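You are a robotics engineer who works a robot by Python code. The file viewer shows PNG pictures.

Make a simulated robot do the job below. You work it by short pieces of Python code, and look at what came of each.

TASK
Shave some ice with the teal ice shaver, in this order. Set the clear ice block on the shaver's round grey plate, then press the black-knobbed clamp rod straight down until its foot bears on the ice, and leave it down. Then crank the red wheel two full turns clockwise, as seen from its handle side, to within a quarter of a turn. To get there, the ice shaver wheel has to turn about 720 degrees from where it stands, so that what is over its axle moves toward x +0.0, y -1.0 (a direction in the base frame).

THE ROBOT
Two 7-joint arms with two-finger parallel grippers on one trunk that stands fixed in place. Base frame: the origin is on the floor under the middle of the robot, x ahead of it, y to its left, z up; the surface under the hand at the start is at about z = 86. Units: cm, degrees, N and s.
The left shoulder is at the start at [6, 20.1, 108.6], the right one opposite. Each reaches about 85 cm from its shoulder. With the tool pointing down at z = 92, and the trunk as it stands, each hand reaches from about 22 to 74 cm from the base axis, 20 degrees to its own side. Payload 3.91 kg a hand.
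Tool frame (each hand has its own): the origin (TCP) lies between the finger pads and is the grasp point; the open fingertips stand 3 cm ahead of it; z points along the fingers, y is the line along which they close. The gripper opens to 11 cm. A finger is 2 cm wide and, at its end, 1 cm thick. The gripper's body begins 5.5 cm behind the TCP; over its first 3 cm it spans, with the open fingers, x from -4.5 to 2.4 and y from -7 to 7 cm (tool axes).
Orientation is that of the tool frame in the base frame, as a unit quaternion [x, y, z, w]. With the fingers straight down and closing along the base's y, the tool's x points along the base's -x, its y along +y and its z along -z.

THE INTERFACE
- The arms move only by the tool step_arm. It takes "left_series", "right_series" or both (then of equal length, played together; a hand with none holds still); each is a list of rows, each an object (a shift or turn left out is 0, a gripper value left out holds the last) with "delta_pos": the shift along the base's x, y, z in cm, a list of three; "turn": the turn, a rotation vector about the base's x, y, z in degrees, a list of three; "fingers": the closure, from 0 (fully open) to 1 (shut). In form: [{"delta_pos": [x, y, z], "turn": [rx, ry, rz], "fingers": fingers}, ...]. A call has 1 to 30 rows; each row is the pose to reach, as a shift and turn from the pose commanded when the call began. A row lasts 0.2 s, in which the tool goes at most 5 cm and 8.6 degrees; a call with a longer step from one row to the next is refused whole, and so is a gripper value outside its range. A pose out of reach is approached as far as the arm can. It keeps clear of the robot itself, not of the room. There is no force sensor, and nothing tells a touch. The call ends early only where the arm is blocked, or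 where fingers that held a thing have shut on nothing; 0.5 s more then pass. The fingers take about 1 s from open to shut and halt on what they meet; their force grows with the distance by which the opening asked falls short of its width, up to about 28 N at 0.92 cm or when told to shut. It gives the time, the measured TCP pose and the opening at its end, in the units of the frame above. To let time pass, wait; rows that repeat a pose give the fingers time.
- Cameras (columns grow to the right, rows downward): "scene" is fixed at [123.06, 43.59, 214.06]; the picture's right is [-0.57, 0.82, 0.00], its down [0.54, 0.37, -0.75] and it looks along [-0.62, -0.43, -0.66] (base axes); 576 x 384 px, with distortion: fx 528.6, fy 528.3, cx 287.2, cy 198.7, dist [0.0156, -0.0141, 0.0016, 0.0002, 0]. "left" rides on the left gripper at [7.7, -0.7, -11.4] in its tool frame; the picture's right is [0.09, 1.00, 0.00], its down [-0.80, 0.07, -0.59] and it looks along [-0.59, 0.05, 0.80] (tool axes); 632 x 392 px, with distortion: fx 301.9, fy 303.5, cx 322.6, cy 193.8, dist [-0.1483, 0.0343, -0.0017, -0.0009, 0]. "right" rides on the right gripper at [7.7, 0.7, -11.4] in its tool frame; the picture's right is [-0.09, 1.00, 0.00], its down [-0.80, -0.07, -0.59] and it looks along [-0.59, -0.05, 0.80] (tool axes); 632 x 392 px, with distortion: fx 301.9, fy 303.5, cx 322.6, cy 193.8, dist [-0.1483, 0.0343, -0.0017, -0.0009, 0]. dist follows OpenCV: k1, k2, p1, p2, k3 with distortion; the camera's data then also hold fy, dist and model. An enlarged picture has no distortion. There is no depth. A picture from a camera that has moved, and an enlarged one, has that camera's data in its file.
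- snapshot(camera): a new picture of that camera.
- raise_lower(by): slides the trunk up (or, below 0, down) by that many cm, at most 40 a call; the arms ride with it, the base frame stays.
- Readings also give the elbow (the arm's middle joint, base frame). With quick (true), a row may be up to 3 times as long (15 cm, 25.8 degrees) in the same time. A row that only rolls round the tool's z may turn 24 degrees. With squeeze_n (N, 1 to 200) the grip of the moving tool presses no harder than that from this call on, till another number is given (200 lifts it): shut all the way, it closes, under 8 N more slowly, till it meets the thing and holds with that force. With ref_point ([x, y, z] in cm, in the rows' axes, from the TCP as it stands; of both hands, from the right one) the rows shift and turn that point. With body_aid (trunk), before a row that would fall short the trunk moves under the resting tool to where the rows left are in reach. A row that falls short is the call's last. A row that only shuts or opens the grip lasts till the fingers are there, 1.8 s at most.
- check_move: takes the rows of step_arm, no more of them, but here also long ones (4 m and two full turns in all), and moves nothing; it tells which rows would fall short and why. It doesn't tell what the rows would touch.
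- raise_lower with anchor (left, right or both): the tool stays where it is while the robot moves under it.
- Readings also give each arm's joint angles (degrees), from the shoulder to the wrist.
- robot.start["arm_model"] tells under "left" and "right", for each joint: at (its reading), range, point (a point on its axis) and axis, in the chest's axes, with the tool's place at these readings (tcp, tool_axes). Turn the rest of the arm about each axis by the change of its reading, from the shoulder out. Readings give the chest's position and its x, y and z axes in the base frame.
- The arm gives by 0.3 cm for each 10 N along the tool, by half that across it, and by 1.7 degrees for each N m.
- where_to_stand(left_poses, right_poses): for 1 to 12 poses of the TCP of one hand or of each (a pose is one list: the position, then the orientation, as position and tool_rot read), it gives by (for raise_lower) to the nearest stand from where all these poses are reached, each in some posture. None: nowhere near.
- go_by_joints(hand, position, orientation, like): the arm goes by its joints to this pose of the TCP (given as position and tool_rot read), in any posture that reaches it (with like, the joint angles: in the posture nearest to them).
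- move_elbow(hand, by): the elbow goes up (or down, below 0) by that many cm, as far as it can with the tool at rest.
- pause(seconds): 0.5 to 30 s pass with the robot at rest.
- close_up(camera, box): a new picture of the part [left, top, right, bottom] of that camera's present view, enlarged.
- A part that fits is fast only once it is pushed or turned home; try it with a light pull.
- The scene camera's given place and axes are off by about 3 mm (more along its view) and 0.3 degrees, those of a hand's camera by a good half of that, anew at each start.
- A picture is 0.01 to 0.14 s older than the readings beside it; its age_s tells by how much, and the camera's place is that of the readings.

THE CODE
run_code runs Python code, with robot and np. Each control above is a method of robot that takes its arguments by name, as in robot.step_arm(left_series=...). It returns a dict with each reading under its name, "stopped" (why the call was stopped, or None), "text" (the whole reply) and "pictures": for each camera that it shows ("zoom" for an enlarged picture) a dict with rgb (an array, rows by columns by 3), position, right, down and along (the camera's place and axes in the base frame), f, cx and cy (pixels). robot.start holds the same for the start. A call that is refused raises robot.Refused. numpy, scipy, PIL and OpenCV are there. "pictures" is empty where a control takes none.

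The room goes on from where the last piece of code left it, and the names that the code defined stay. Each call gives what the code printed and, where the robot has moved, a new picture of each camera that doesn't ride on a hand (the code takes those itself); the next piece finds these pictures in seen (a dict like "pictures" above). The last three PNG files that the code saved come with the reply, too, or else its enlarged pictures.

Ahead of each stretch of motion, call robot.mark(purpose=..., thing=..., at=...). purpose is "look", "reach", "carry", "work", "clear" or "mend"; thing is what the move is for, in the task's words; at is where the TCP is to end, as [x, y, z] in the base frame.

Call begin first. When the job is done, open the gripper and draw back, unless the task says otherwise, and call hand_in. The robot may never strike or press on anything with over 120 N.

Request:
begin()

```text
The code runs in /workdir/runs/start0.
clock: 0.0
left_position: [31.72, 20.13, 132.72]
left_tool_rot: [0.0, 1.0, 0.0, -0.001]
left_finger_gap: 11.0
left_joint angles: [-14.6, -0.4, 16.2, 75.0, -18.8, 114.7, 24.2]
left_elbow: [5.85, 31.79, 139.9]
right_position: [42.09, -20.16, 121.46]
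right_tool_rot: [-0.001, 1.0, 0.0, -0.001]
right_finger_gap: 10.99
right_joint angles: [-19.8, 11.1, -2.5, 82.1, -18.6, 92.8, 17.3]
right_elbow: [12.23, -29.34, 140.74]
trunk travel left (down, up): [-53.0, 6.0]
chest position: [0.14, -0.08, 108.53]
chest axes: [[1.0, 0.0, -0.0012], [0.0, 1.0, 0.0], [0.0012, 0.0, 1.0]]
at 0 s; pictures: scene
```

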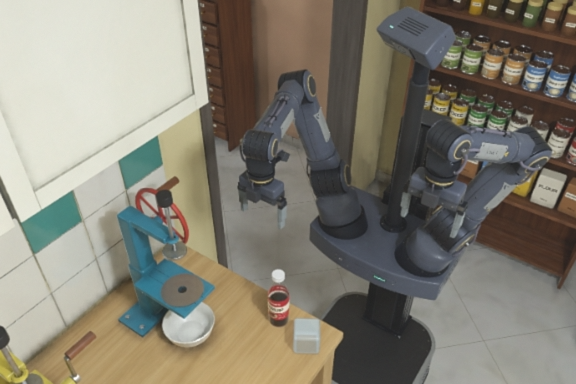

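```python
from PIL import Image
print(robot.start.keys())
print(robot.start['arm_model'])
p=robot.start['pictures']['scene']
print({k:v for k,v in p.items() if k!='rgb'})
z=robot.close_up(camera='scene',box=[100,160,250,360])
print(z['text']); Z1=z['pictures']['zoom']; print({k:v for k,v in Z1.items() if k!='rgb'}, Z1['rgb'].shape)
Image.fromarray(Z1['rgb']).save('z1.png')
L0=robot.snapshot(camera='left')['pictures']['left']; R0=robot.snapshot(camera='right')['pictures']['right']
Image.fromarray(L0['rgb']).save('l0.png');Image.fromarray(R0['rgb']).save('r0.png')
print({k:v for k,v in L0.items() if k!='rgb'})
print({k:v for k,v in R0.items() if k!='rgb'})
```

```text
dict_keys(['stopped', 'text', 'clock', 'left_position', 'left_tool_rot', 'left_finger_gap', 'left_joint angles', 'left_elbow', 'right_position', 'right_tool_rot', 'right_finger_gap', 'right_joint angles', 'right_elbow', 'trunk travel left (down, up)', 'chest position', 'chest axes', 'pictures', 'arm_model'])
{'left': {'at': [-14.58, -0.35, 16.18, 75.01, -18.81, 114.68, 24.24], 'range': [[-129.0, 129.0], [-84.0, 118.0], [-147.0, 147.0], [2.0, 152.0], [-164.0, 164.0], [-115.0, 115.0], [-172.0, 172.0]], 'point': [[5.89, 14.62, -15.09], [5.87, 20.14, 0.03], [5.8, 23.63, 9.55], [5.63, 31.77, 31.76], [13.9, 28.05, 35.94], [31.47, 20.13, 44.82], [31.47, 20.13, 37.82]], 'axis': [[-0.0011, 0.3429, 0.9394], [0.2521, 0.9091, -0.3315], [0.0071, -0.3443, -0.9388], [0.5118, 0.8078, -0.2924], [-0.828, 0.3731, -0.4185], [0.4106, 0.9118, 0.0005], [-0.0012, 0.0, 1.0]], 'slides': [False, False, False, False, False, False, False], 'tcp': [31.49, 20.13, 24.32], 'tool_axes': [[-1.0, 0.0, -0.0012], [0.0, 1.0, 0.0], [0.0012, 0.0, -1.0]]}, 'right': {'at': [-19.75, 11.13, -2.51, 82.13, -18.64, 92.77, 17.35], 'range': [[-129.0, 129.0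], [-84.0, 118.0], [-147.0, 147.0], [2.0, 152.0], [-164.0, 164.0], [-115.0, 115.0], [-172.0, 172.0]], 'point': [[5.89, -14.63, -15.09], [5.87, -20.14, 0.03], [7.7, -22.93, 9.6], [11.98, -29.45, 31.95], [21.49, -26.47, 32.44], [41.72, -20.15, 33.49], [41.73, -20.15, 26.49]], 'axis': [[0.0011, 0.3429, -0.9394], [-0.3384, 0.8841, 0.3224], [0.1806, -0.2752, 0.9443], [-0.2977, 0.8997, 0.3191], [0.9533, 0.2979, 0.0494], [-0.2982, 0.9545, -0.0001], [0.0011, 0.0003, -1.0]], 'slides': [False, False, False, False, False, False, False], 'tcp': [41.74, -20.15, 12.99], 'tool_axes': [[-1.0, -0.0001, -0.0011], [-0.0001, 1.0, 0.0003], [0.0011, 0.0003, -1.0]]}}
{'position': array([123.06,  43.59, 214.06]), 'right': array([-0.5671,  0.8236,  0.    ]), 'down': array([ 0.5413,  0.3727, -0.7537]), 'along': array([-0.6208, -0.4275, -0.6572]), 'f': 528.6, 'cx': 287.2, 'cy': 198.7, 'fy': 528.3, 'dist': array([ 0.0156, -0.0141,  0.0016,  0.0002,  0.    ]), 'model': 'radial', 'age_s': 0.051}
1.92 times; it has an f, cx and cy of its own
{'position': array([123.06,  43.59, 214.06]), 'right': array([-0.5671,  0.8236,  0.    ]), 'down': array([ 0.5413,  0.3727, -0.7537]), 'along': array([-0.6208, -0.4275, -0.6572]), 'f': 1016.6, 'cx': 503.3, 'cy': 74.5, 'age_s': 0.051} (384, 576, 3)
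{'position': array([ 24.09,  19.55, 144.38]), 'right': array([-8.740e-02,  9.962e-01,  5.000e-04]), 'down': array([0.8018, 0.07  , 0.5935]), 'along': array([ 0.5912,  0.0524, -0.8048]), 'f': 301.9, 'cx': 322.6, 'cy': 193.8, 'fy': 303.5, 'dist': array([-0.1483,  0.0343, -0.0017, -0.0009,  0.    ]), 'model': 'radial', 'age_s': 0.032}
{'position': array([ 34.35, -19.55, 133.04]), 'right': array([0.0889, 0.996 , 0.001 ]), 'down': array([ 0.8019, -0.0722,  0.593 ]), 'along': array([ 0.5908, -0.0519, -0.8052]), 'f': 301.9, 'cx': 322.6, 'cy': 193.8, 'fy': 303.5, 'dist': array([-0.1483,  0.0343, -0.0017, -0.0009,  0.    ]), 'model': 'radial', 'age_s': 0.032}
at 0 s; pictures: z1.png, l0.png, r0.png
```

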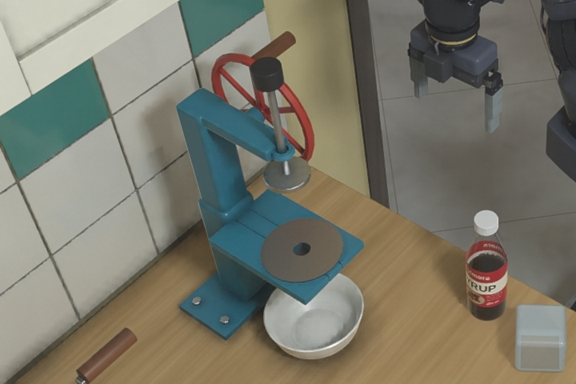

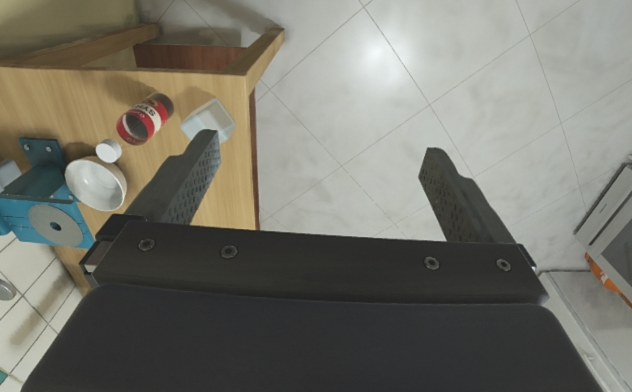

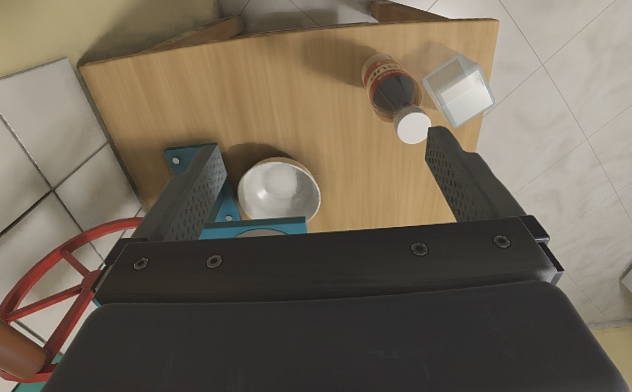

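```python
import cv2
from scipy.spatial.transform import Rotation as Rot
def ray(p,u,v):
    fy=p.get('fy',p['f'])
    if 'dist' in p:
        K=np.array([[p['f'],0,p['cx']],[0,fy,p['cy']],[0,0,1]])
        x,y=cv2.undistortPointsIter(np.array([[[u,v]]],float),K,np.array(p['dist'],float),None,None,(3,100,1e-9))[0,0]
    else:
        x,y=(u-p['cx'])/p['f'],(v-p['cy'])/fy
    d=np.array(p['along'])+x*np.array(p['right'])+y*np.array(p['down'])
    return np.array(p['position'],float),d/np.linalg.norm(d)
def proj(p,P):
    P=np.atleast_2d(np.array(P,float))-p['position']
    X=np.stack([P@p['right'],P@p['down'],P@p['along']],1)
    K=np.array([[p['f'],0,p['cx']],[0,p.get('fy',p['f']),p['cy']],[0,0,1]])
    return cv2.projectPoints(X,np.zeros(3),np.zeros(3),K,np.array(p.get('dist',np.zeros(5)),float))[0][:,0]
def tri(*obs):
    A=np.zeros((3,3));b=np.zeros(3);rs=[]
    for p,u,v in obs:
        o,d=ray(p,u,v);M=np.eye(3)-np.outer(d,d);A+=M;b+=M@o;rs.append((o,M))
    X=np.linalg.solve(A,b)
    return X.round(2),[round(float(np.linalg.norm(M@(X-o))),2) for o,M in rs]
def onz(p,u,v,z):
    o,d=ray(p,u,v);return (o+d*(z-o[2])/d[2]).round(2)
def zoom(cam,box,name=None):
    q=robot.close_up(camera=cam,box=box)['pictures']['zoom']
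    if name: Image.fromarray(q['rgb']).save(name)
    return q
def save(p,name,s=1):
    im=Image.fromarray(p['rgb'])
    if s!=1: im=im.resize((int(im.width*s),int(im.height*s)),Image.LANCZOS)
    im.save(name)
Sa=zoom('scene',[120,170,216,266]); save(Sa,'a.png',2)
Sb=zoom('scene',[125,240,221,336]); save(Sb,'b.png',2)
Sc=zoom('scene',[255,298,351,362]); save(Sc,'c.png',2)
print(Sa['f'],Sb['f'],Sc['f'])
```

```text
2113.4 2117.1 3175.7
at 0 s; pictures: a.png, b.png, c.png
```

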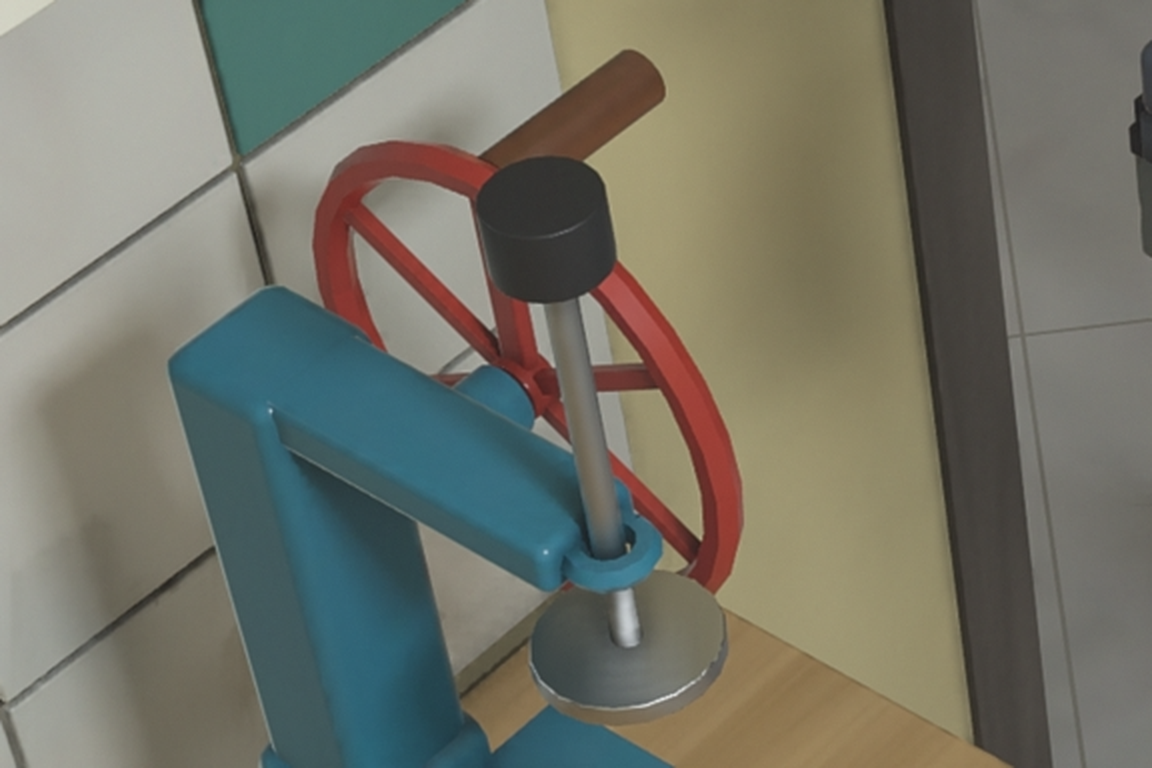

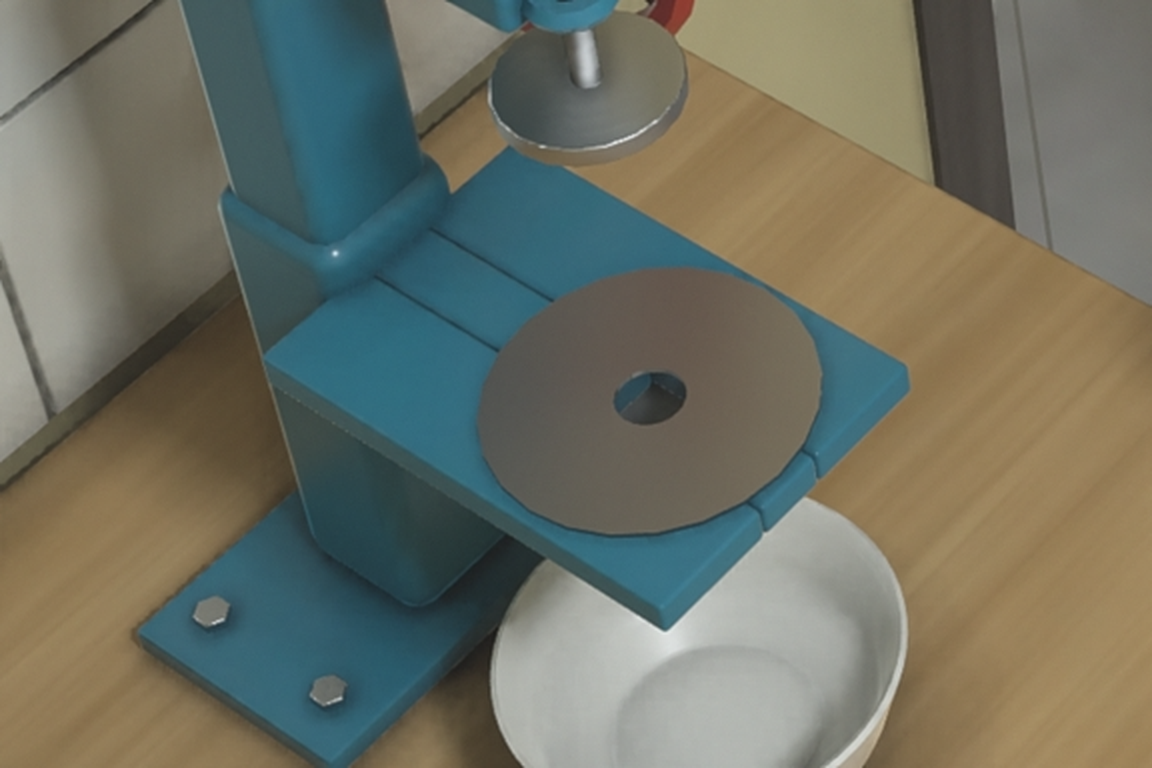

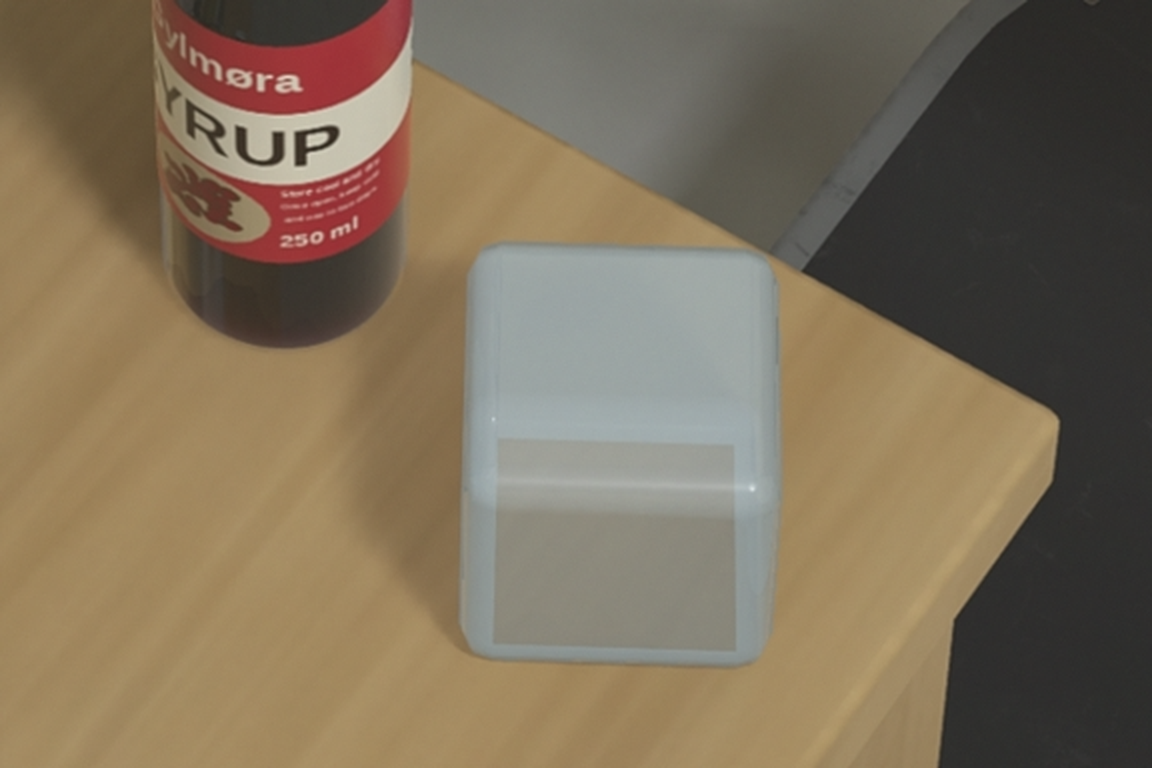

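```python
Ra=zoom('right',[350,10,530,150]); save(Ra,'a.png',2)
Rb=zoom('right',[0,200,200,392]); save(Rb,'b.png',2)
La=zoom('left',[0,125,200,320]); save(La,'c.png',2)
print(Ra['rgb'].shape)
```

```text
(389, 632, 3)
at 0 s; pictures: a.png, b.png, c.png
```

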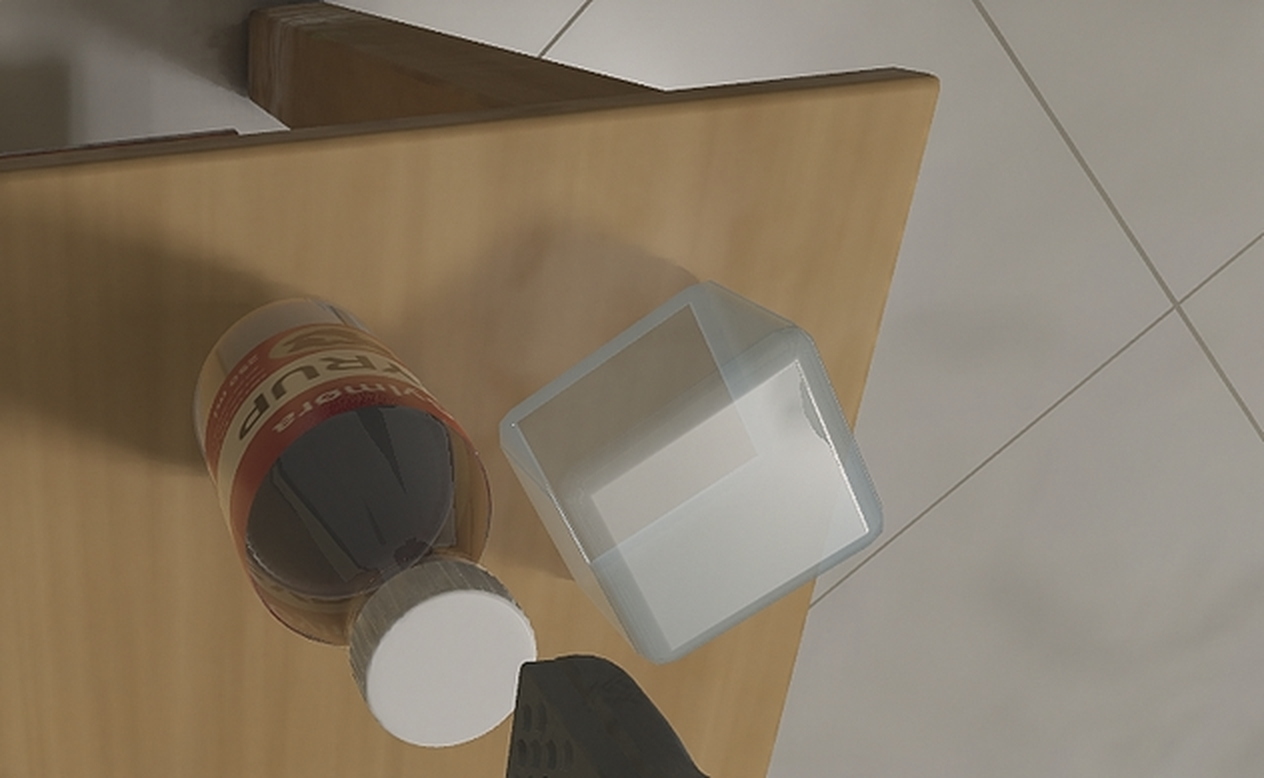

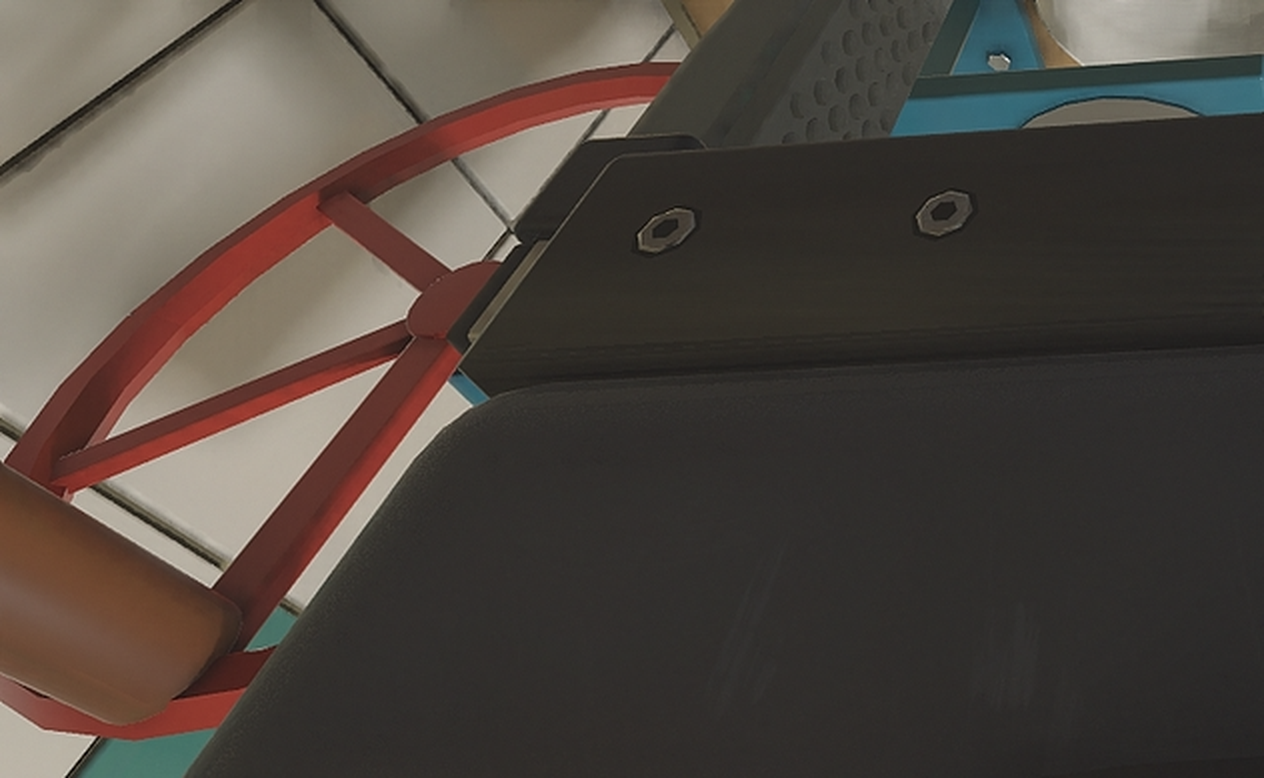

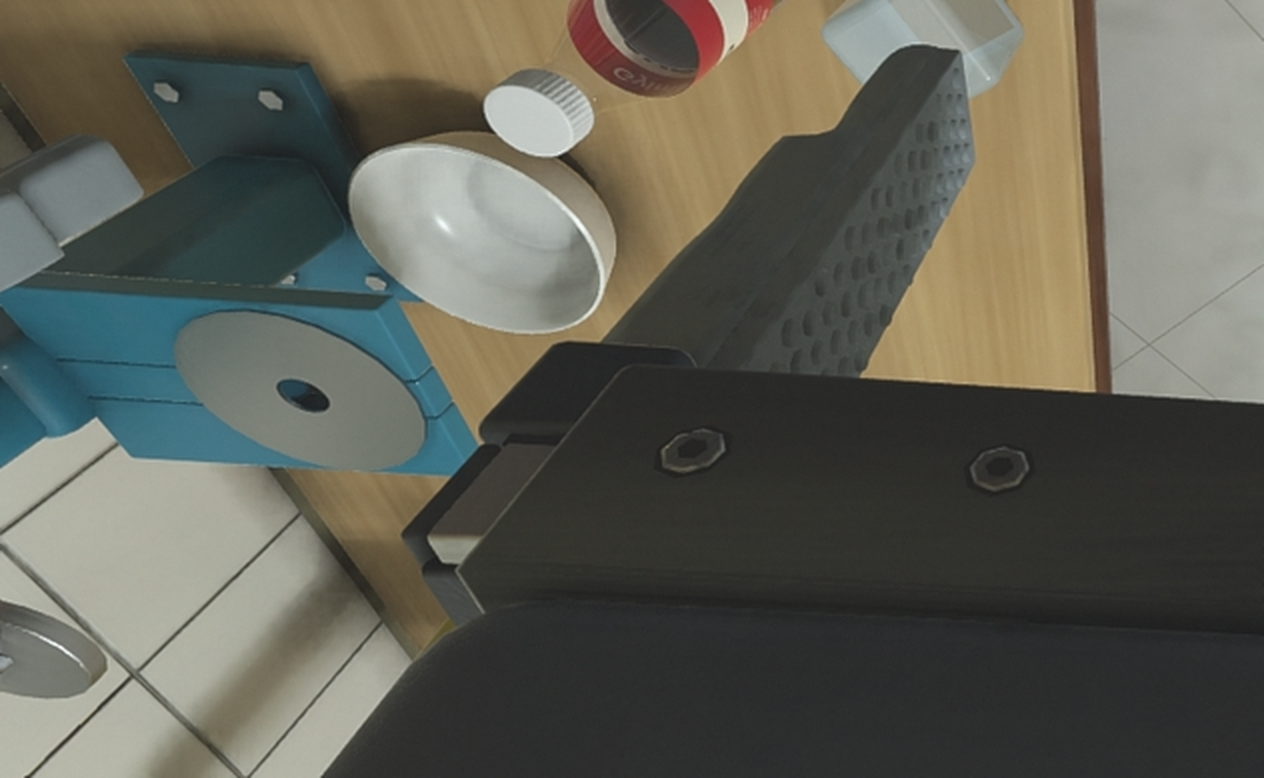

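```python
def h(p,u,v,s=2): return (p,(u+.5)/s-.5,(v+.5)/s-.5)
print('plate centre',tri(h(Sb,650,398),h(La,303,395)))
print('deck corner +x+y',tri(h(Sb,664,606),h(La,455,474)))
print('deck corner -x+y',tri(h(Sb,906,365),h(La,378,309),h(Rb,1260,79)))
print('deck corner +x-y',tri(h(Sb,266,356),h(La,131,457)))
print('bolt',tri(h(Sb,328,688),h(La,374,280)))
print('table corner',tri(h(Sc,1057,418),h(Ra,938,82)))
print('ice bottom corners')
for a,b in [((498,437),(514,424)),((734,445),(692,303)),((737,651),(757,455)),((493,644),(591,563))]:
    print(tri(h(Sc,*a),h(Ra,*b)), onz(*h(Sc,*a),86),onz(*h(Ra,*b),86))
print('ice top')
for a,b in [((500,258),(590,492)),((752,264),(797,360)),((752,480),(867,530)),((494,473),(672,649))]:
    print(tri(h(Sc,*a),h(Ra,*b)))
print('cap',tri((Z1,486,218),h(Ra,451,668),h(La,528,120)))
print('hub',tri(h(Sa,535,378),h(Rb,465,300)))
print('handle base',tri(h(Sa,505,175),h(Rb,170,655)))
```

```text
plate centre (array([ 65.4 , -29.69, 105.25]), [0.36, 0.36])
deck corner +x+y (array([ 71.02, -24.11, 105.04]), [0.67, 0.67])
deck corner -x+y (array([ 59.47, -23.93, 104.8 ]), [0.31, 0.2, 0.15])
deck corner +x-y (array([ 71.19, -41.48, 105.11]), [0.38, 0.38])
bolt (array([ 72.34, -41.87,  87.58]), [0.34, 0.34])
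table corner (array([40.33,  6.28, 85.21]), [0.17, 0.17])
ice bottom corners
(array([48.56, -4.46, 85.35]), [0.04, 0.04]) [48.96 -4.24 86.  ] [48.34 -4.63 86.  ]
(array([45.5 ,  0.4 , 85.41]), [0.16, 0.16]) [45.98  0.48 86.  ] [45.26  0.28 86.  ]
(array([50.25,  3.4 , 85.42]), [0.1, 0.1]) [50.66  3.51 86.  ] [50.   3.2 86. ]
(array([53.36, -1.37, 85.44]), [0.06, 0.06]) [53.69 -1.22 86.  ] [53.1  -1.54 86.  ]
ice top
(array([48.54, -4.42, 92.43]), [0.11, 0.11])
(array([45.46,  0.48, 92.55]), [0.09, 0.09])
(array([50.33,  3.56, 92.45]), [0.12, 0.12])
(array([53.47, -1.29, 92.46]), [0.11, 0.11])
cap (array([ 47.23, -11.66, 106.  ]), [0.2, 0.16, 0.26])
hub (array([ 55.47, -44.24, 115.81]), [0.34, 0.34])
handle base (array([ 55.01, -44.07, 124.52]), [0.21, 0.21])
at 0 s; pictures: none, as the robot has not moved
```

```python
def onplane(p,u,v,ax,val):
    o,d=ray(p,u,v);return (o+d*(val-o[ax])/d[ax]).round(2)
def onvert(p,u,v,xy):
    o,d=ray(p,u,v);t=((np.array(xy)-o[:2])@d[:2])/(d[:2]@d[:2]);return (o+d*t).round(2)
pc=[65.3,-29.7]
print('plate',onvert(*h(Sb,650,398),pc))
print('foot top centre',onvert(*h(Sa,628,638),pc))
print('ring top',onvert(*h(Sa,610,542),pc))
print('knob top',onvert(*h(Sa,541,196),pc), onvert(*h(Sa,477,205),pc), onvert(*h(Sa,606,188),pc))
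print('knob bottom',onvert(*h(Sa,554,262),pc))
print('foot edges',onvert(*h(Sa,530,650),pc), onvert(*h(Sa,725,628),pc))
print('handle tip',onplane(*h(Sa,643,75),1,-44.1), onplane(*h(Sa,622,52),1,-44.1), onplane(*h(Sa,662,100),1,-44.1))
S0=robot.start['pictures']['scene']
print('wall base',onz(*h(Sb,0,490),85.4),onz(*h(Sb,480,100),85.4), onz(R0,80,66,85.4))
Sd=zoom('scene',[0,0,330,260]); save(Sd,'a.png',2)
Se=zoom('scene',[0,200,276,384]); save(Se,'b.png',2)
save(S0,'c.png',2)
```

```text
plate [ 65.29 -29.69 104.62]
foot top centre [ 65.22 -29.64 119.79]
ring top [ 65.19 -29.61 123.93]
knob top [ 65.17 -29.6  137.56] [ 66.55 -30.65 137.7 ] [ 63.8  -28.46 137.44]
knob bottom [ 65.18 -29.6  135.12]
foot edges [ 67.56 -31.37 120.26] [ 63.   -27.76 119.42]
handle tip [ 48.49 -44.1  124.11] [ 49.2  -44.1  125.58] [ 47.85 -44.1  122.59]
wall base [ 72.36 -59.76  85.4 ] [ 47.55 -59.19  85.4 ] [ 40.07 -59.89  85.4 ]
at 0 s; pictures: a.png, b.png, c.png
```

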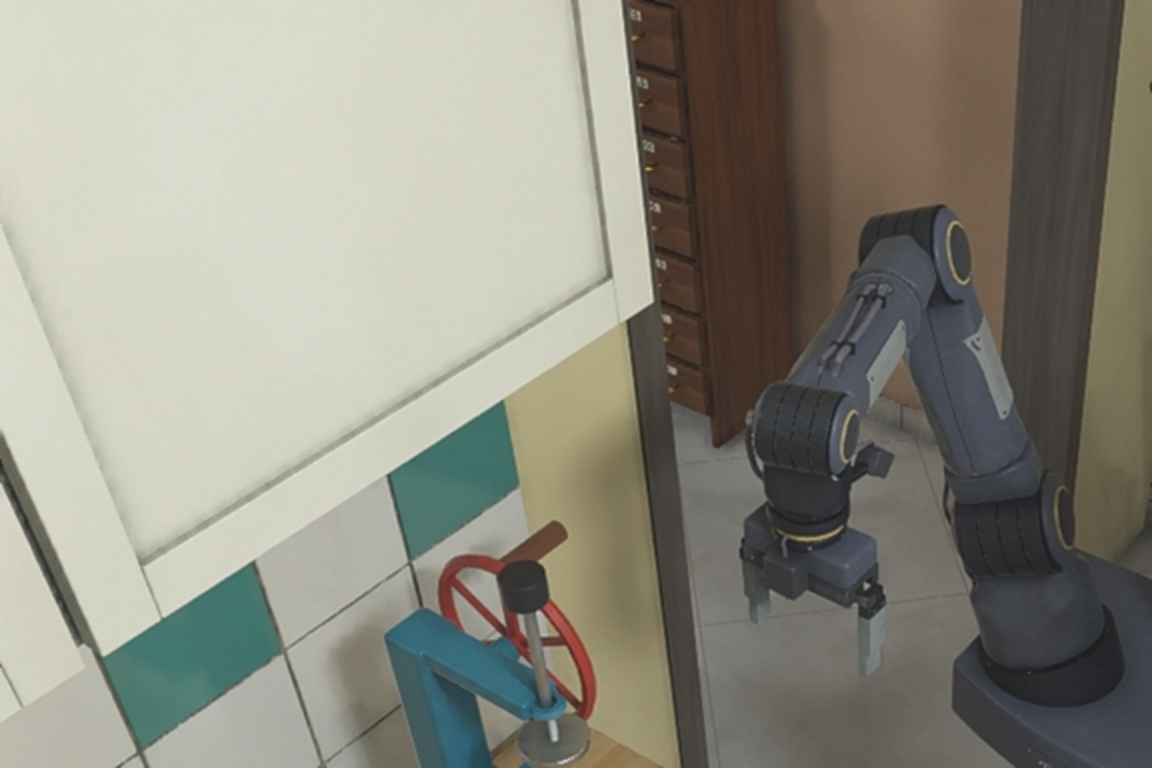

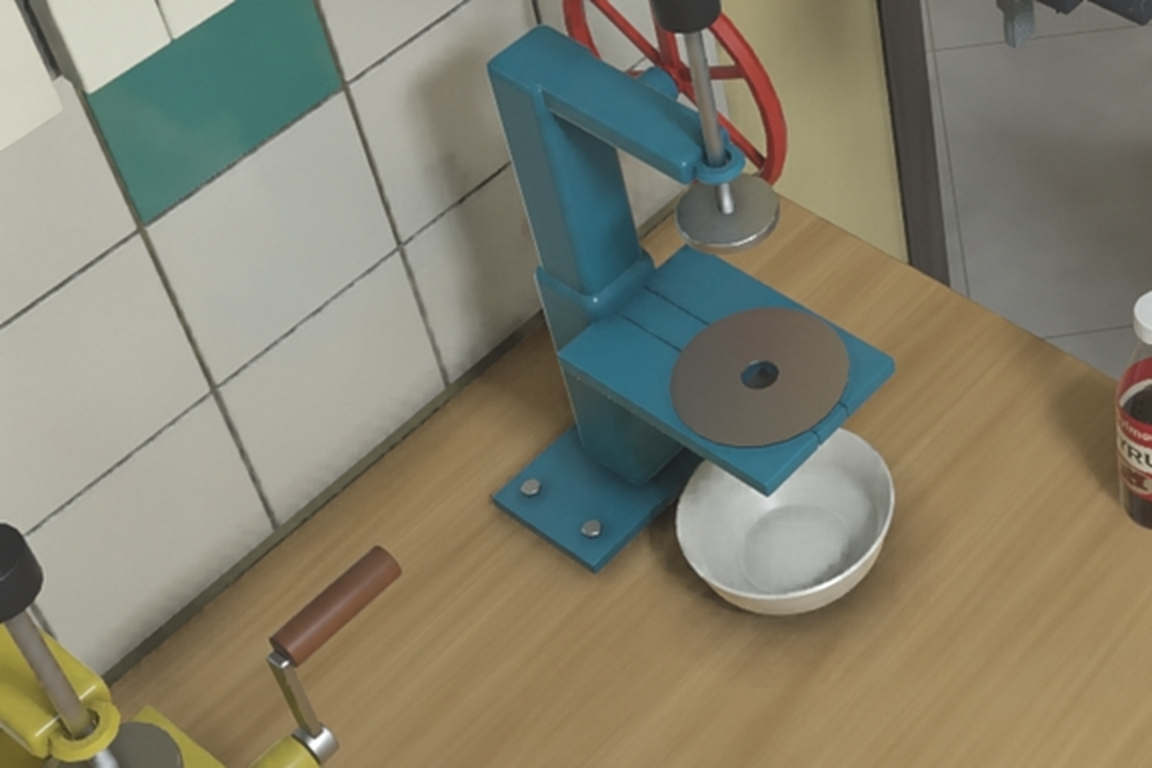

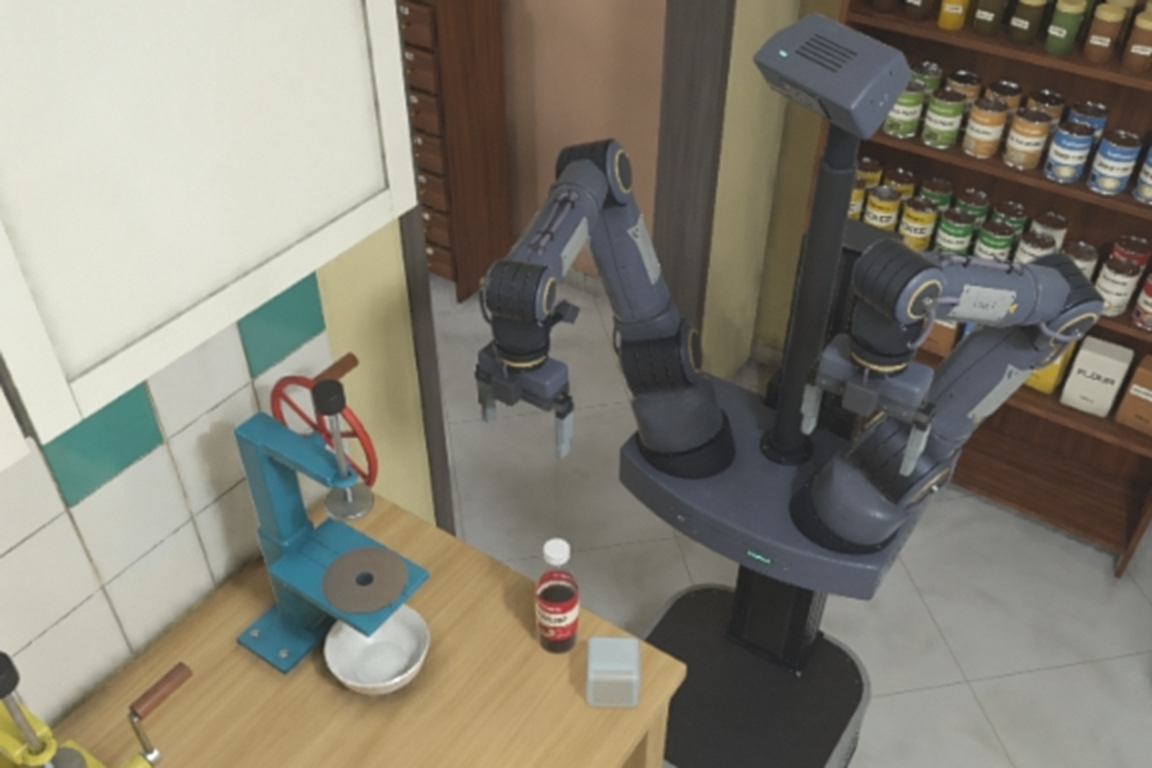

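```python
for y in [-58,-50,-45,-40,-35,-30,-25]:
    print(y,onplane(*h(Sd,653,302),1,y),onplane(*h(Sd,104,655),1,y))
print('tile',onplane(*h(Sd,520,488),1,-60),onplane(*h(Sd,412,563),1,-60),onplane(*h(Sd,505,403),1,-60))
print('door frame',onplane(*h(Sd,627,322),1,-60),onplane(*h(Sd,678,760),1,-60),onplane(*h(Sd,705,760),1,-60))
La2=zoom('left',[0,230,110,392]); save(La2,'a.png',2)
Rc=zoom('right',[130,120,340,250]); save(Rc,'b.png',2)
Lb=zoom('left',[80,70,260,180]); save(Lb,'c.png',2)
```

```text
-58 [ 18.85 -58.   128.79] [ 84.48 -58.   129.03]
-50 [ 27.06 -50.   135.51] [ 87.52 -50.   135.73]
-45 [ 32.19 -45.   139.7 ] [ 89.42 -45.   139.91]
-40 [ 37.32 -40.   143.9 ] [ 91.32 -40.   144.1 ]
-35 [ 42.45 -35.   148.1 ] [ 93.21 -35.   148.28]
-30 [ 47.58 -30.   152.29] [ 95.11 -30.   152.47]
-25 [ 52.7  -25.   156.49] [ 97.01 -25.   156.65]
tile [ 39.18 -60.   116.16] [ 53.85 -60.   116.27] [ 38.99 -60.   126.58]
door frame [ 21.02 -60.   126.76] [ 21.82 -60.    59.51] [ 16.72 -60.    54.94]
at 0 s; pictures: a.png, b.png, c.png
```

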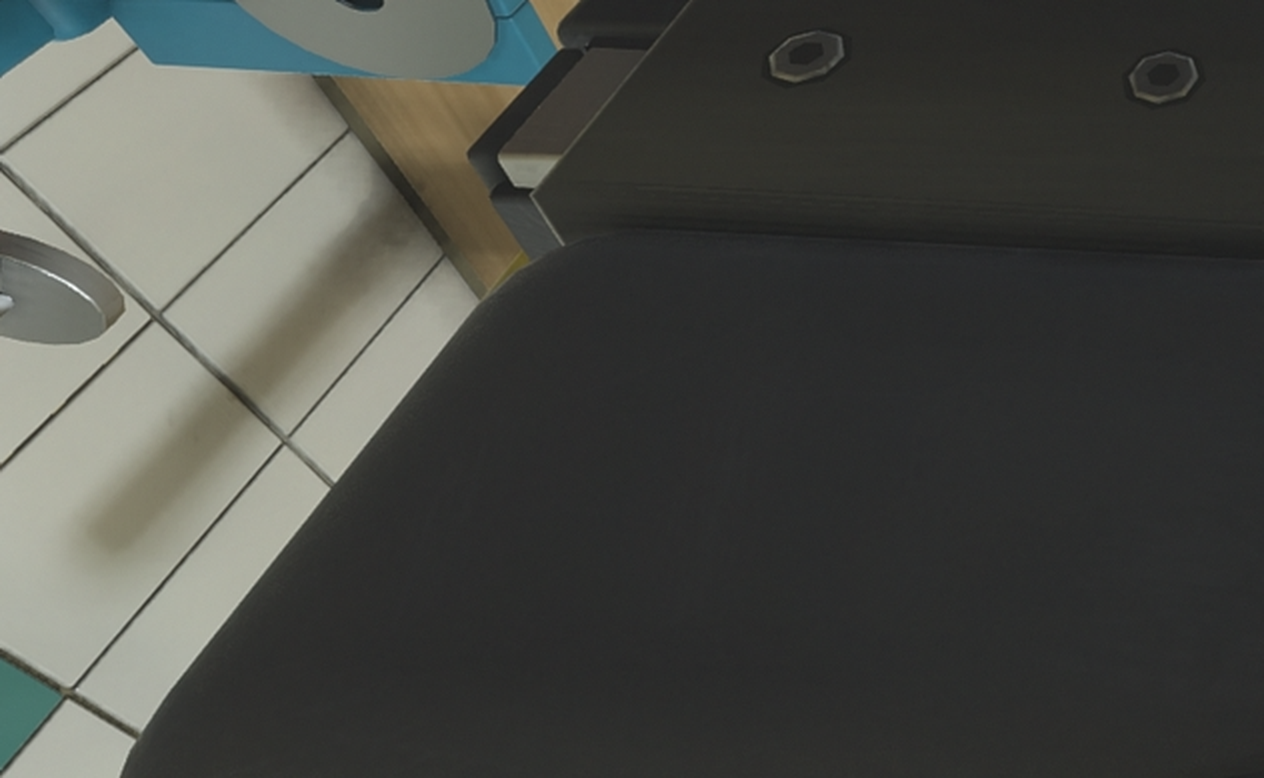

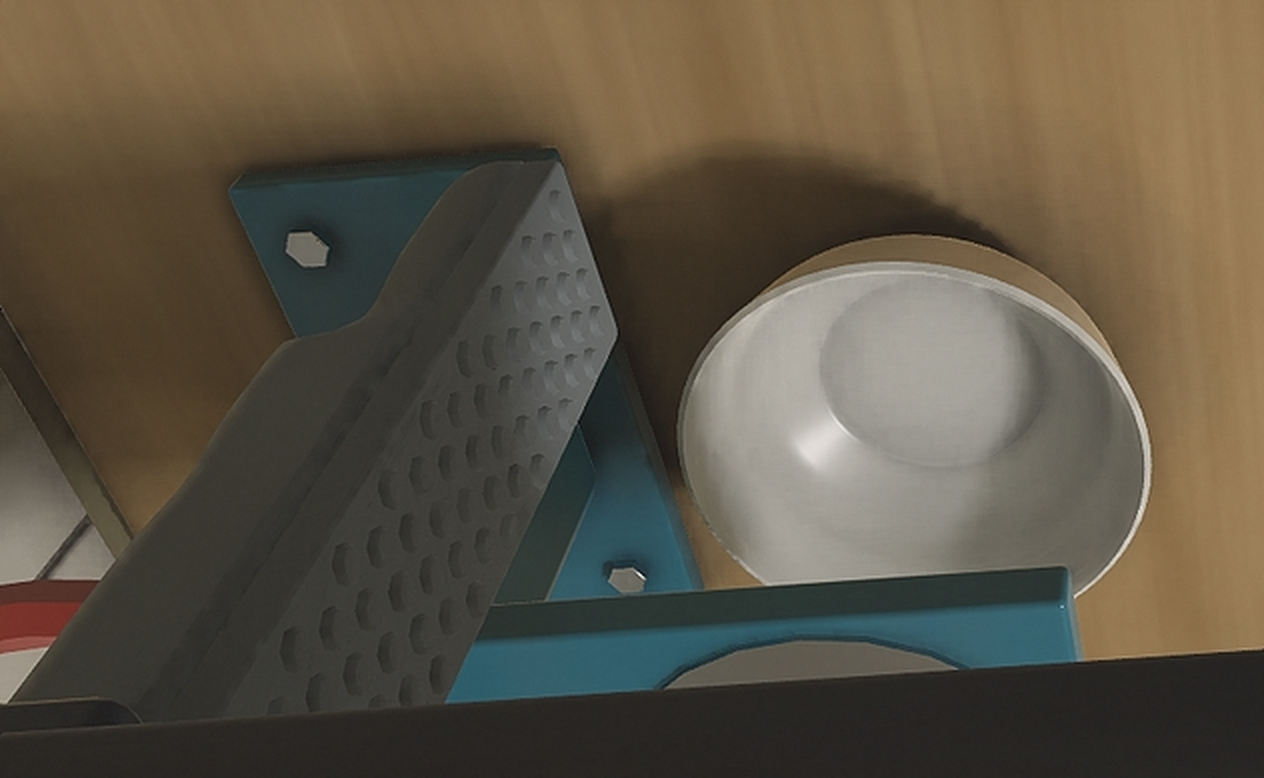

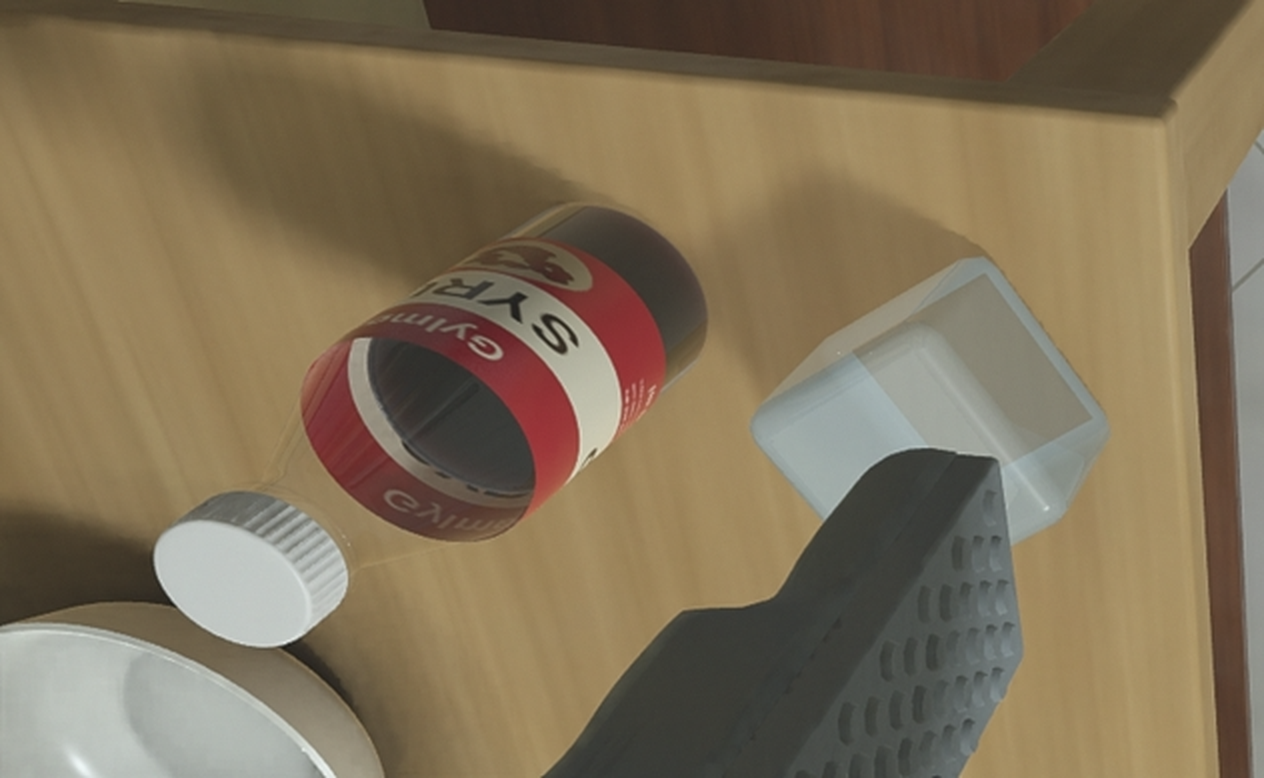

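```python
from scipy.spatial.transform import Slerp
from scipy.interpolate import CubicSpline, PchipInterpolator
cmd={s:[np.array(robot.start[s+'_position'],float),Rot.from_quat(robot.start[s+'_tool_rot'])] for s in('left','right')}
def ori(head,pitch,roll=0):
    a,t=np.radians([head,pitch])
    z=np.array([np.cos(a)*np.cos(t),np.sin(a)*np.cos(t),-np.sin(t)]);y=np.array([-np.sin(a),np.cos(a),0]);x=np.cross(y,z)
    return Rot.from_matrix(np.stack([x,y,z],1))*Rot.from_euler('z',roll,degrees=True)
def rows(side,poses,base=None):
    p0,r0=base or cmd[side];out=[]
    for q in poses:
        d={'delta_pos':[float(v) for v in np.array(q[0])-p0],'turn':[float(v) for v in (q[1]*r0.inv()).as_rotvec(degrees=True)]}
        if len(q)>2 and q[2] is not None: d['fingers']=float(q[2])
        out.append(d)
    return out
def ease(n,a=0.25):
    t=(np.arange(n)+.5)/n;v=np.minimum(1,np.minimum(t,1-t)/a);v=np.sin(v*np.pi/2);return np.cumsum(v)/v.sum()
def bez(P,s):
    P=[np.array(p,float) for p in P]
    while len(P)>1: P=[(1-s)*a+s*b for a,b in zip(P[:-1],P[1:])]
    return P[0]
def path(side,ctrl,r1=None,n=10,f=None,rend=1.0,base=None):
    p0,r0=base or cmd[side]; r1=r0 if r1 is None else r1
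    ss=np.linspace(0,1,200);pts=np.array([bez([p0]+list(ctrl),s) for s in ss])
    L=np.r_[0,np.cumsum(np.linalg.norm(np.diff(pts,axis=0),axis=1))];L=L/max(L[-1],1e-9)
    sl=Slerp([0,1],Rot.concatenate([r0,r1]));out=[]
    for e in ease(n):
        e=min(e,1);p=np.array([np.interp(e,L,pts[:,k]) for k in range(3)])
        out.append((p,sl(min(1,e/rend)),None if f is None else (f if np.isscalar(f) else f[0]+(f[1]-f[0])*e)))
    return out
def steps(side,poses):
    ps=[cmd[side]]+poses
    return max(np.linalg.norm(b[0]-a[0]) for a,b in zip(ps[:-1],ps[1:])),max(np.degrees((b[1]*a[1].inv()).magnitude()) for a,b in zip(ps[:-1],ps[1:]))
def go(left=None,right=None,**kw):
    a={}
    if left: a['left_series']=rows('left',left)
    if right: a['right_series']=rows('right',right)
    r=robot.step_arm(**a,**kw)
    for s,q in(('left',left),('right',right)):
        if q:
            cmd[s]=[np.array(q[-1][0],float),q[-1][1]]
            print(s,'pos',r[s+'_position'],'err',(np.array(r[s+'_position'])-cmd[s][0]).round(2),'rot err',(Rot.from_quat(r[s+'_tool_rot'])*cmd[s][1].inv()).as_rotvec(degrees=True).round(1),'gap',r[s+'_finger_gap'],'j',r[s+'_joint angles'],'elbow',r[s+'_elbow'])
    print('t',r['clock'],'stopped',r['stopped'],'chest',r['chest position'])
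    if r['stopped']: print(r['text'])
    global last; last=r
    return r
Rcr=ori(-35,0,-90); print(Rcr.as_matrix().round(2))
def campose(p,r,side='right'):
    sg=1 if side=='right' else -1
    return dict(position=np.array(p)+r.apply([7.7,.7*sg,-11.4]),right=r.apply([-.09*sg,1,0]),down=r.apply([-.8,-.07*sg,-.59]),along=r.apply([-.59,-.05*sg,.8]),f=301.9,cx=322.6,cy=193.8)
sl=Slerp([0,1],Rot.concatenate([cmd['right'][1],Rcr]))
pts=[[65.3,-29.7,105],[65.3,-29.7,112],[65.3,-29.7,119],[65.3,-29.7,137.6],[55.4,-44.2,115.8],[48.5,-44.1,124.5]]
for fr in [.4,.5,.6,.7,1]:
    c=campose([38,-33,123],sl(fr));print(fr,c['position'].round(1),c['along'].round(2),proj(c,pts).round().tolist())
pr=path('right',[[36,-28,122],[38,-36,124],[50.7,-44.1,124.5]],Rcr,n=16)
circ=[(np.array([50.7,-44.2-8.8*np.sin(a),115.8+8.8*np.cos(a)]),Rcr) for a in np.radians(np.arange(30,361,30))]
print(robot.check_move(right_series=rows('right',pr+circ))['text'])
Rg=ori(-57.6,32); G=np.array([49.45,-0.46,89.1]); zg=Rg.apply([0,0,1])
pl=path('left',[G-12*zg],Rg,n=14)+[(G,Rg),(G+[2,2,22],Rg),(np.array([65.3,-29.7,111]),Rg),(np.array([65.3,-29.7,108.7]),Rg),(np.array([58,-19,113]),Rg),(np.array([57,-19,138]),ori(-45,10)),(np.array([63.5,-28,141]),ori(-45,10)),(np.array([63.5,-28,131]),ori(-45,10))]
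print(robot.check_move(left_series=rows('left',pl))['text'])
```

```text
[[-0.57  0.    0.82]
 [-0.82  0.   -0.57]
 [-0.   -1.    0.  ]]
0.4 [ 26.8 -29.7 130.2] [ 0.83 -0.22 -0.5 ] [[388.0, 220.0], [365.0, 256.0], [338.0, 299.0], [234.0, 464.0], [259.0, 178.0], [182.0, 198.0]]
0.5 [ 26.  -29.6 128.9] [ 0.88 -0.22 -0.4 ] [[399.0, 211.0], [370.0, 244.0], [336.0, 281.0], [218.0, 413.0], [274.0, 154.0], [195.0, 168.0]]
0.6 [ 25.4 -29.8 127.5] [ 0.93 -0.2  -0.3 ] [[411.0, 205.0], [376.0, 233.0], [337.0, 264.0], [210.0, 367.0], [293.0, 133.0], [211.0, 140.0]]
0.7 [ 24.9 -30.2 126.1] [ 0.96 -0.17 -0.21] [[425.0, 200.0], [384.0, 224.0], [341.0, 248.0], [208.0, 324.0], [314.0, 113.0], [229.0, 114.0]]
1 [ 24.2 -32.8 122.3] [0.99 0.02 0.05] [[471.0, 200.0], [417.0, 204.0], [364.0, 207.0], [229.0, 216.0], [395.0, 69.0], [300.0, 46.0]]
every row is in reach
left hand would fall short: row 21 (row 21: joint 4 at its end (1 is at the shoulder); short by 0.6 cm and 0.0 degrees; another posture of the arm reaches the last pose; with body_aid the robot looks for a place from which the rows are in reach)
at 0 s; pictures: scene
```

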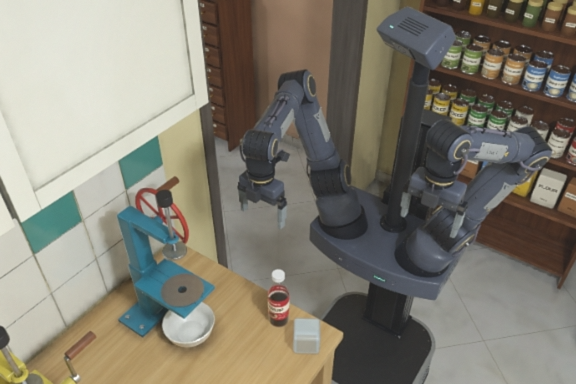

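```python
pr=path('right',[[43,-32.5,119.5]],Rcr,n=16)
print(steps('right',pr), robot.check_move(right_series=rows('right',pr))['text'])
robot.mark(purpose='reach',thing='red wheel handle (wait beside it, making room for the left arm)',at=[43,-32.5,119.5])
go(right=pr)
R1=robot.snapshot(camera='right')['pictures']['right']; save(R1,'a.png',2)
```

```text
(np.float64(0.9544371878710955), np.float64(7.794609780157603)) every row is in reach
right pos [42.86, -32.47, 119.55] err [-0.14  0.03  0.05] rot err [0.2 0.2 0.2] gap 10.99 j [-17.9, -1.2, -8.4, 139.1, -135.0, 70.3, 44.5] elbow [5.33, -32.05, 140.12]
t 4.3 stopped None chest [0.11, -0.09, 108.53]
at 4 s; pictures: scene, a.png
```

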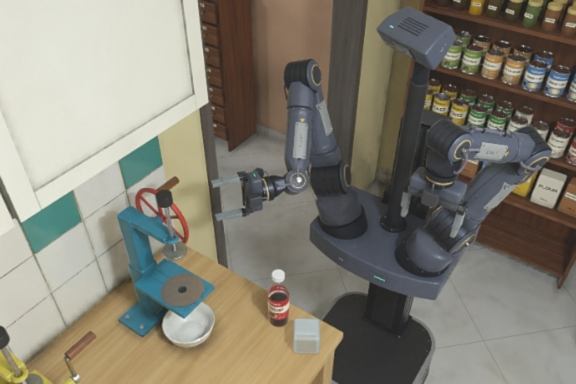

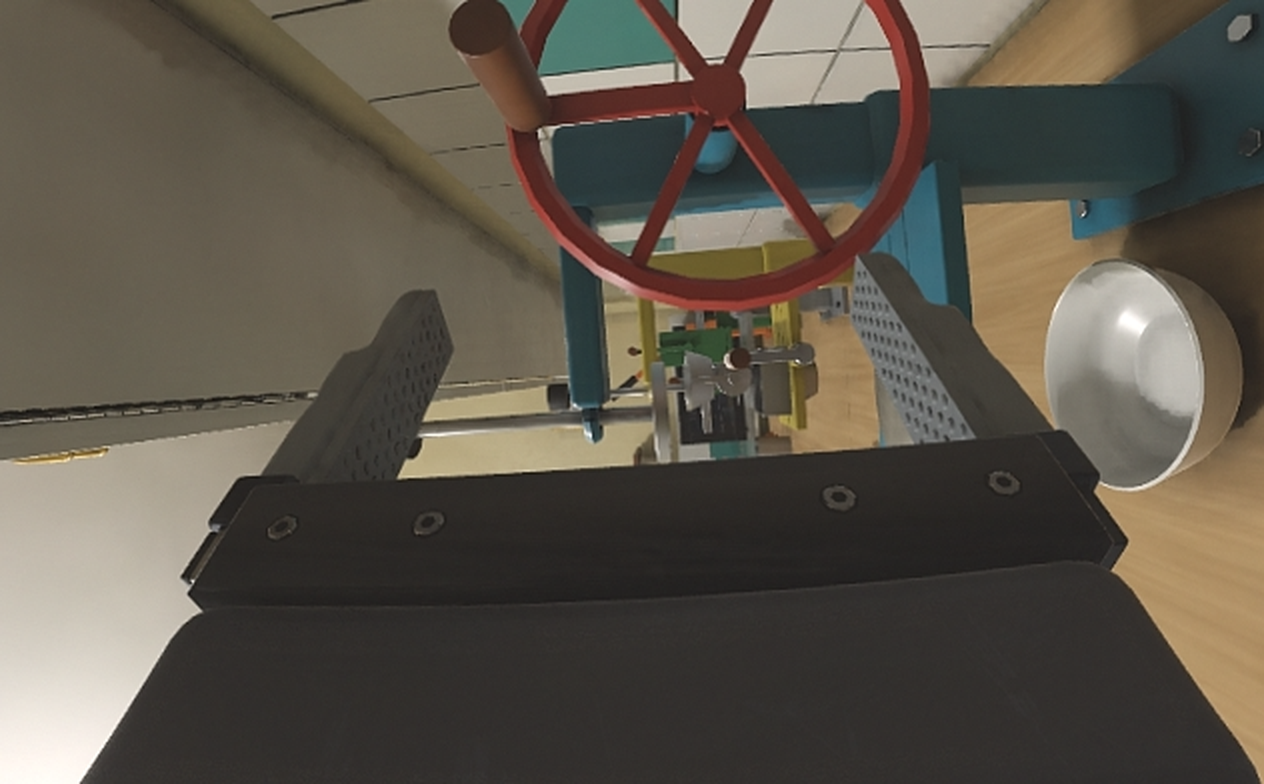

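```python
for zc in [145,148,152,156]:
    print(zc,onz(*h(R1,10,447),zc),onz(*h(R1,300,414),zc))
Rw=zoom('right',[215,0,475,160]); save(Rw,'a.png',2)
Rf=zoom('right',[190,140,470,260]); save(Rf,'b.png',2)
Rf2=zoom('right',[280,170,390,238]); save(Rf2,'c.png',2)
```

```text
145 [ 48.2  -31.34 145.  ] [ 67.86 -31.34 145.  ]
148 [ 50.39 -31.23 148.  ] [ 72.31 -31.24 148.  ]
152 [ 53.31 -31.09 152.  ] [ 78.25 -31.09 152.  ]
156 [ 56.23 -30.94 156.  ] [ 84.18 -30.94 156.  ]
at 4 s; pictures: a.png, b.png, c.png
```

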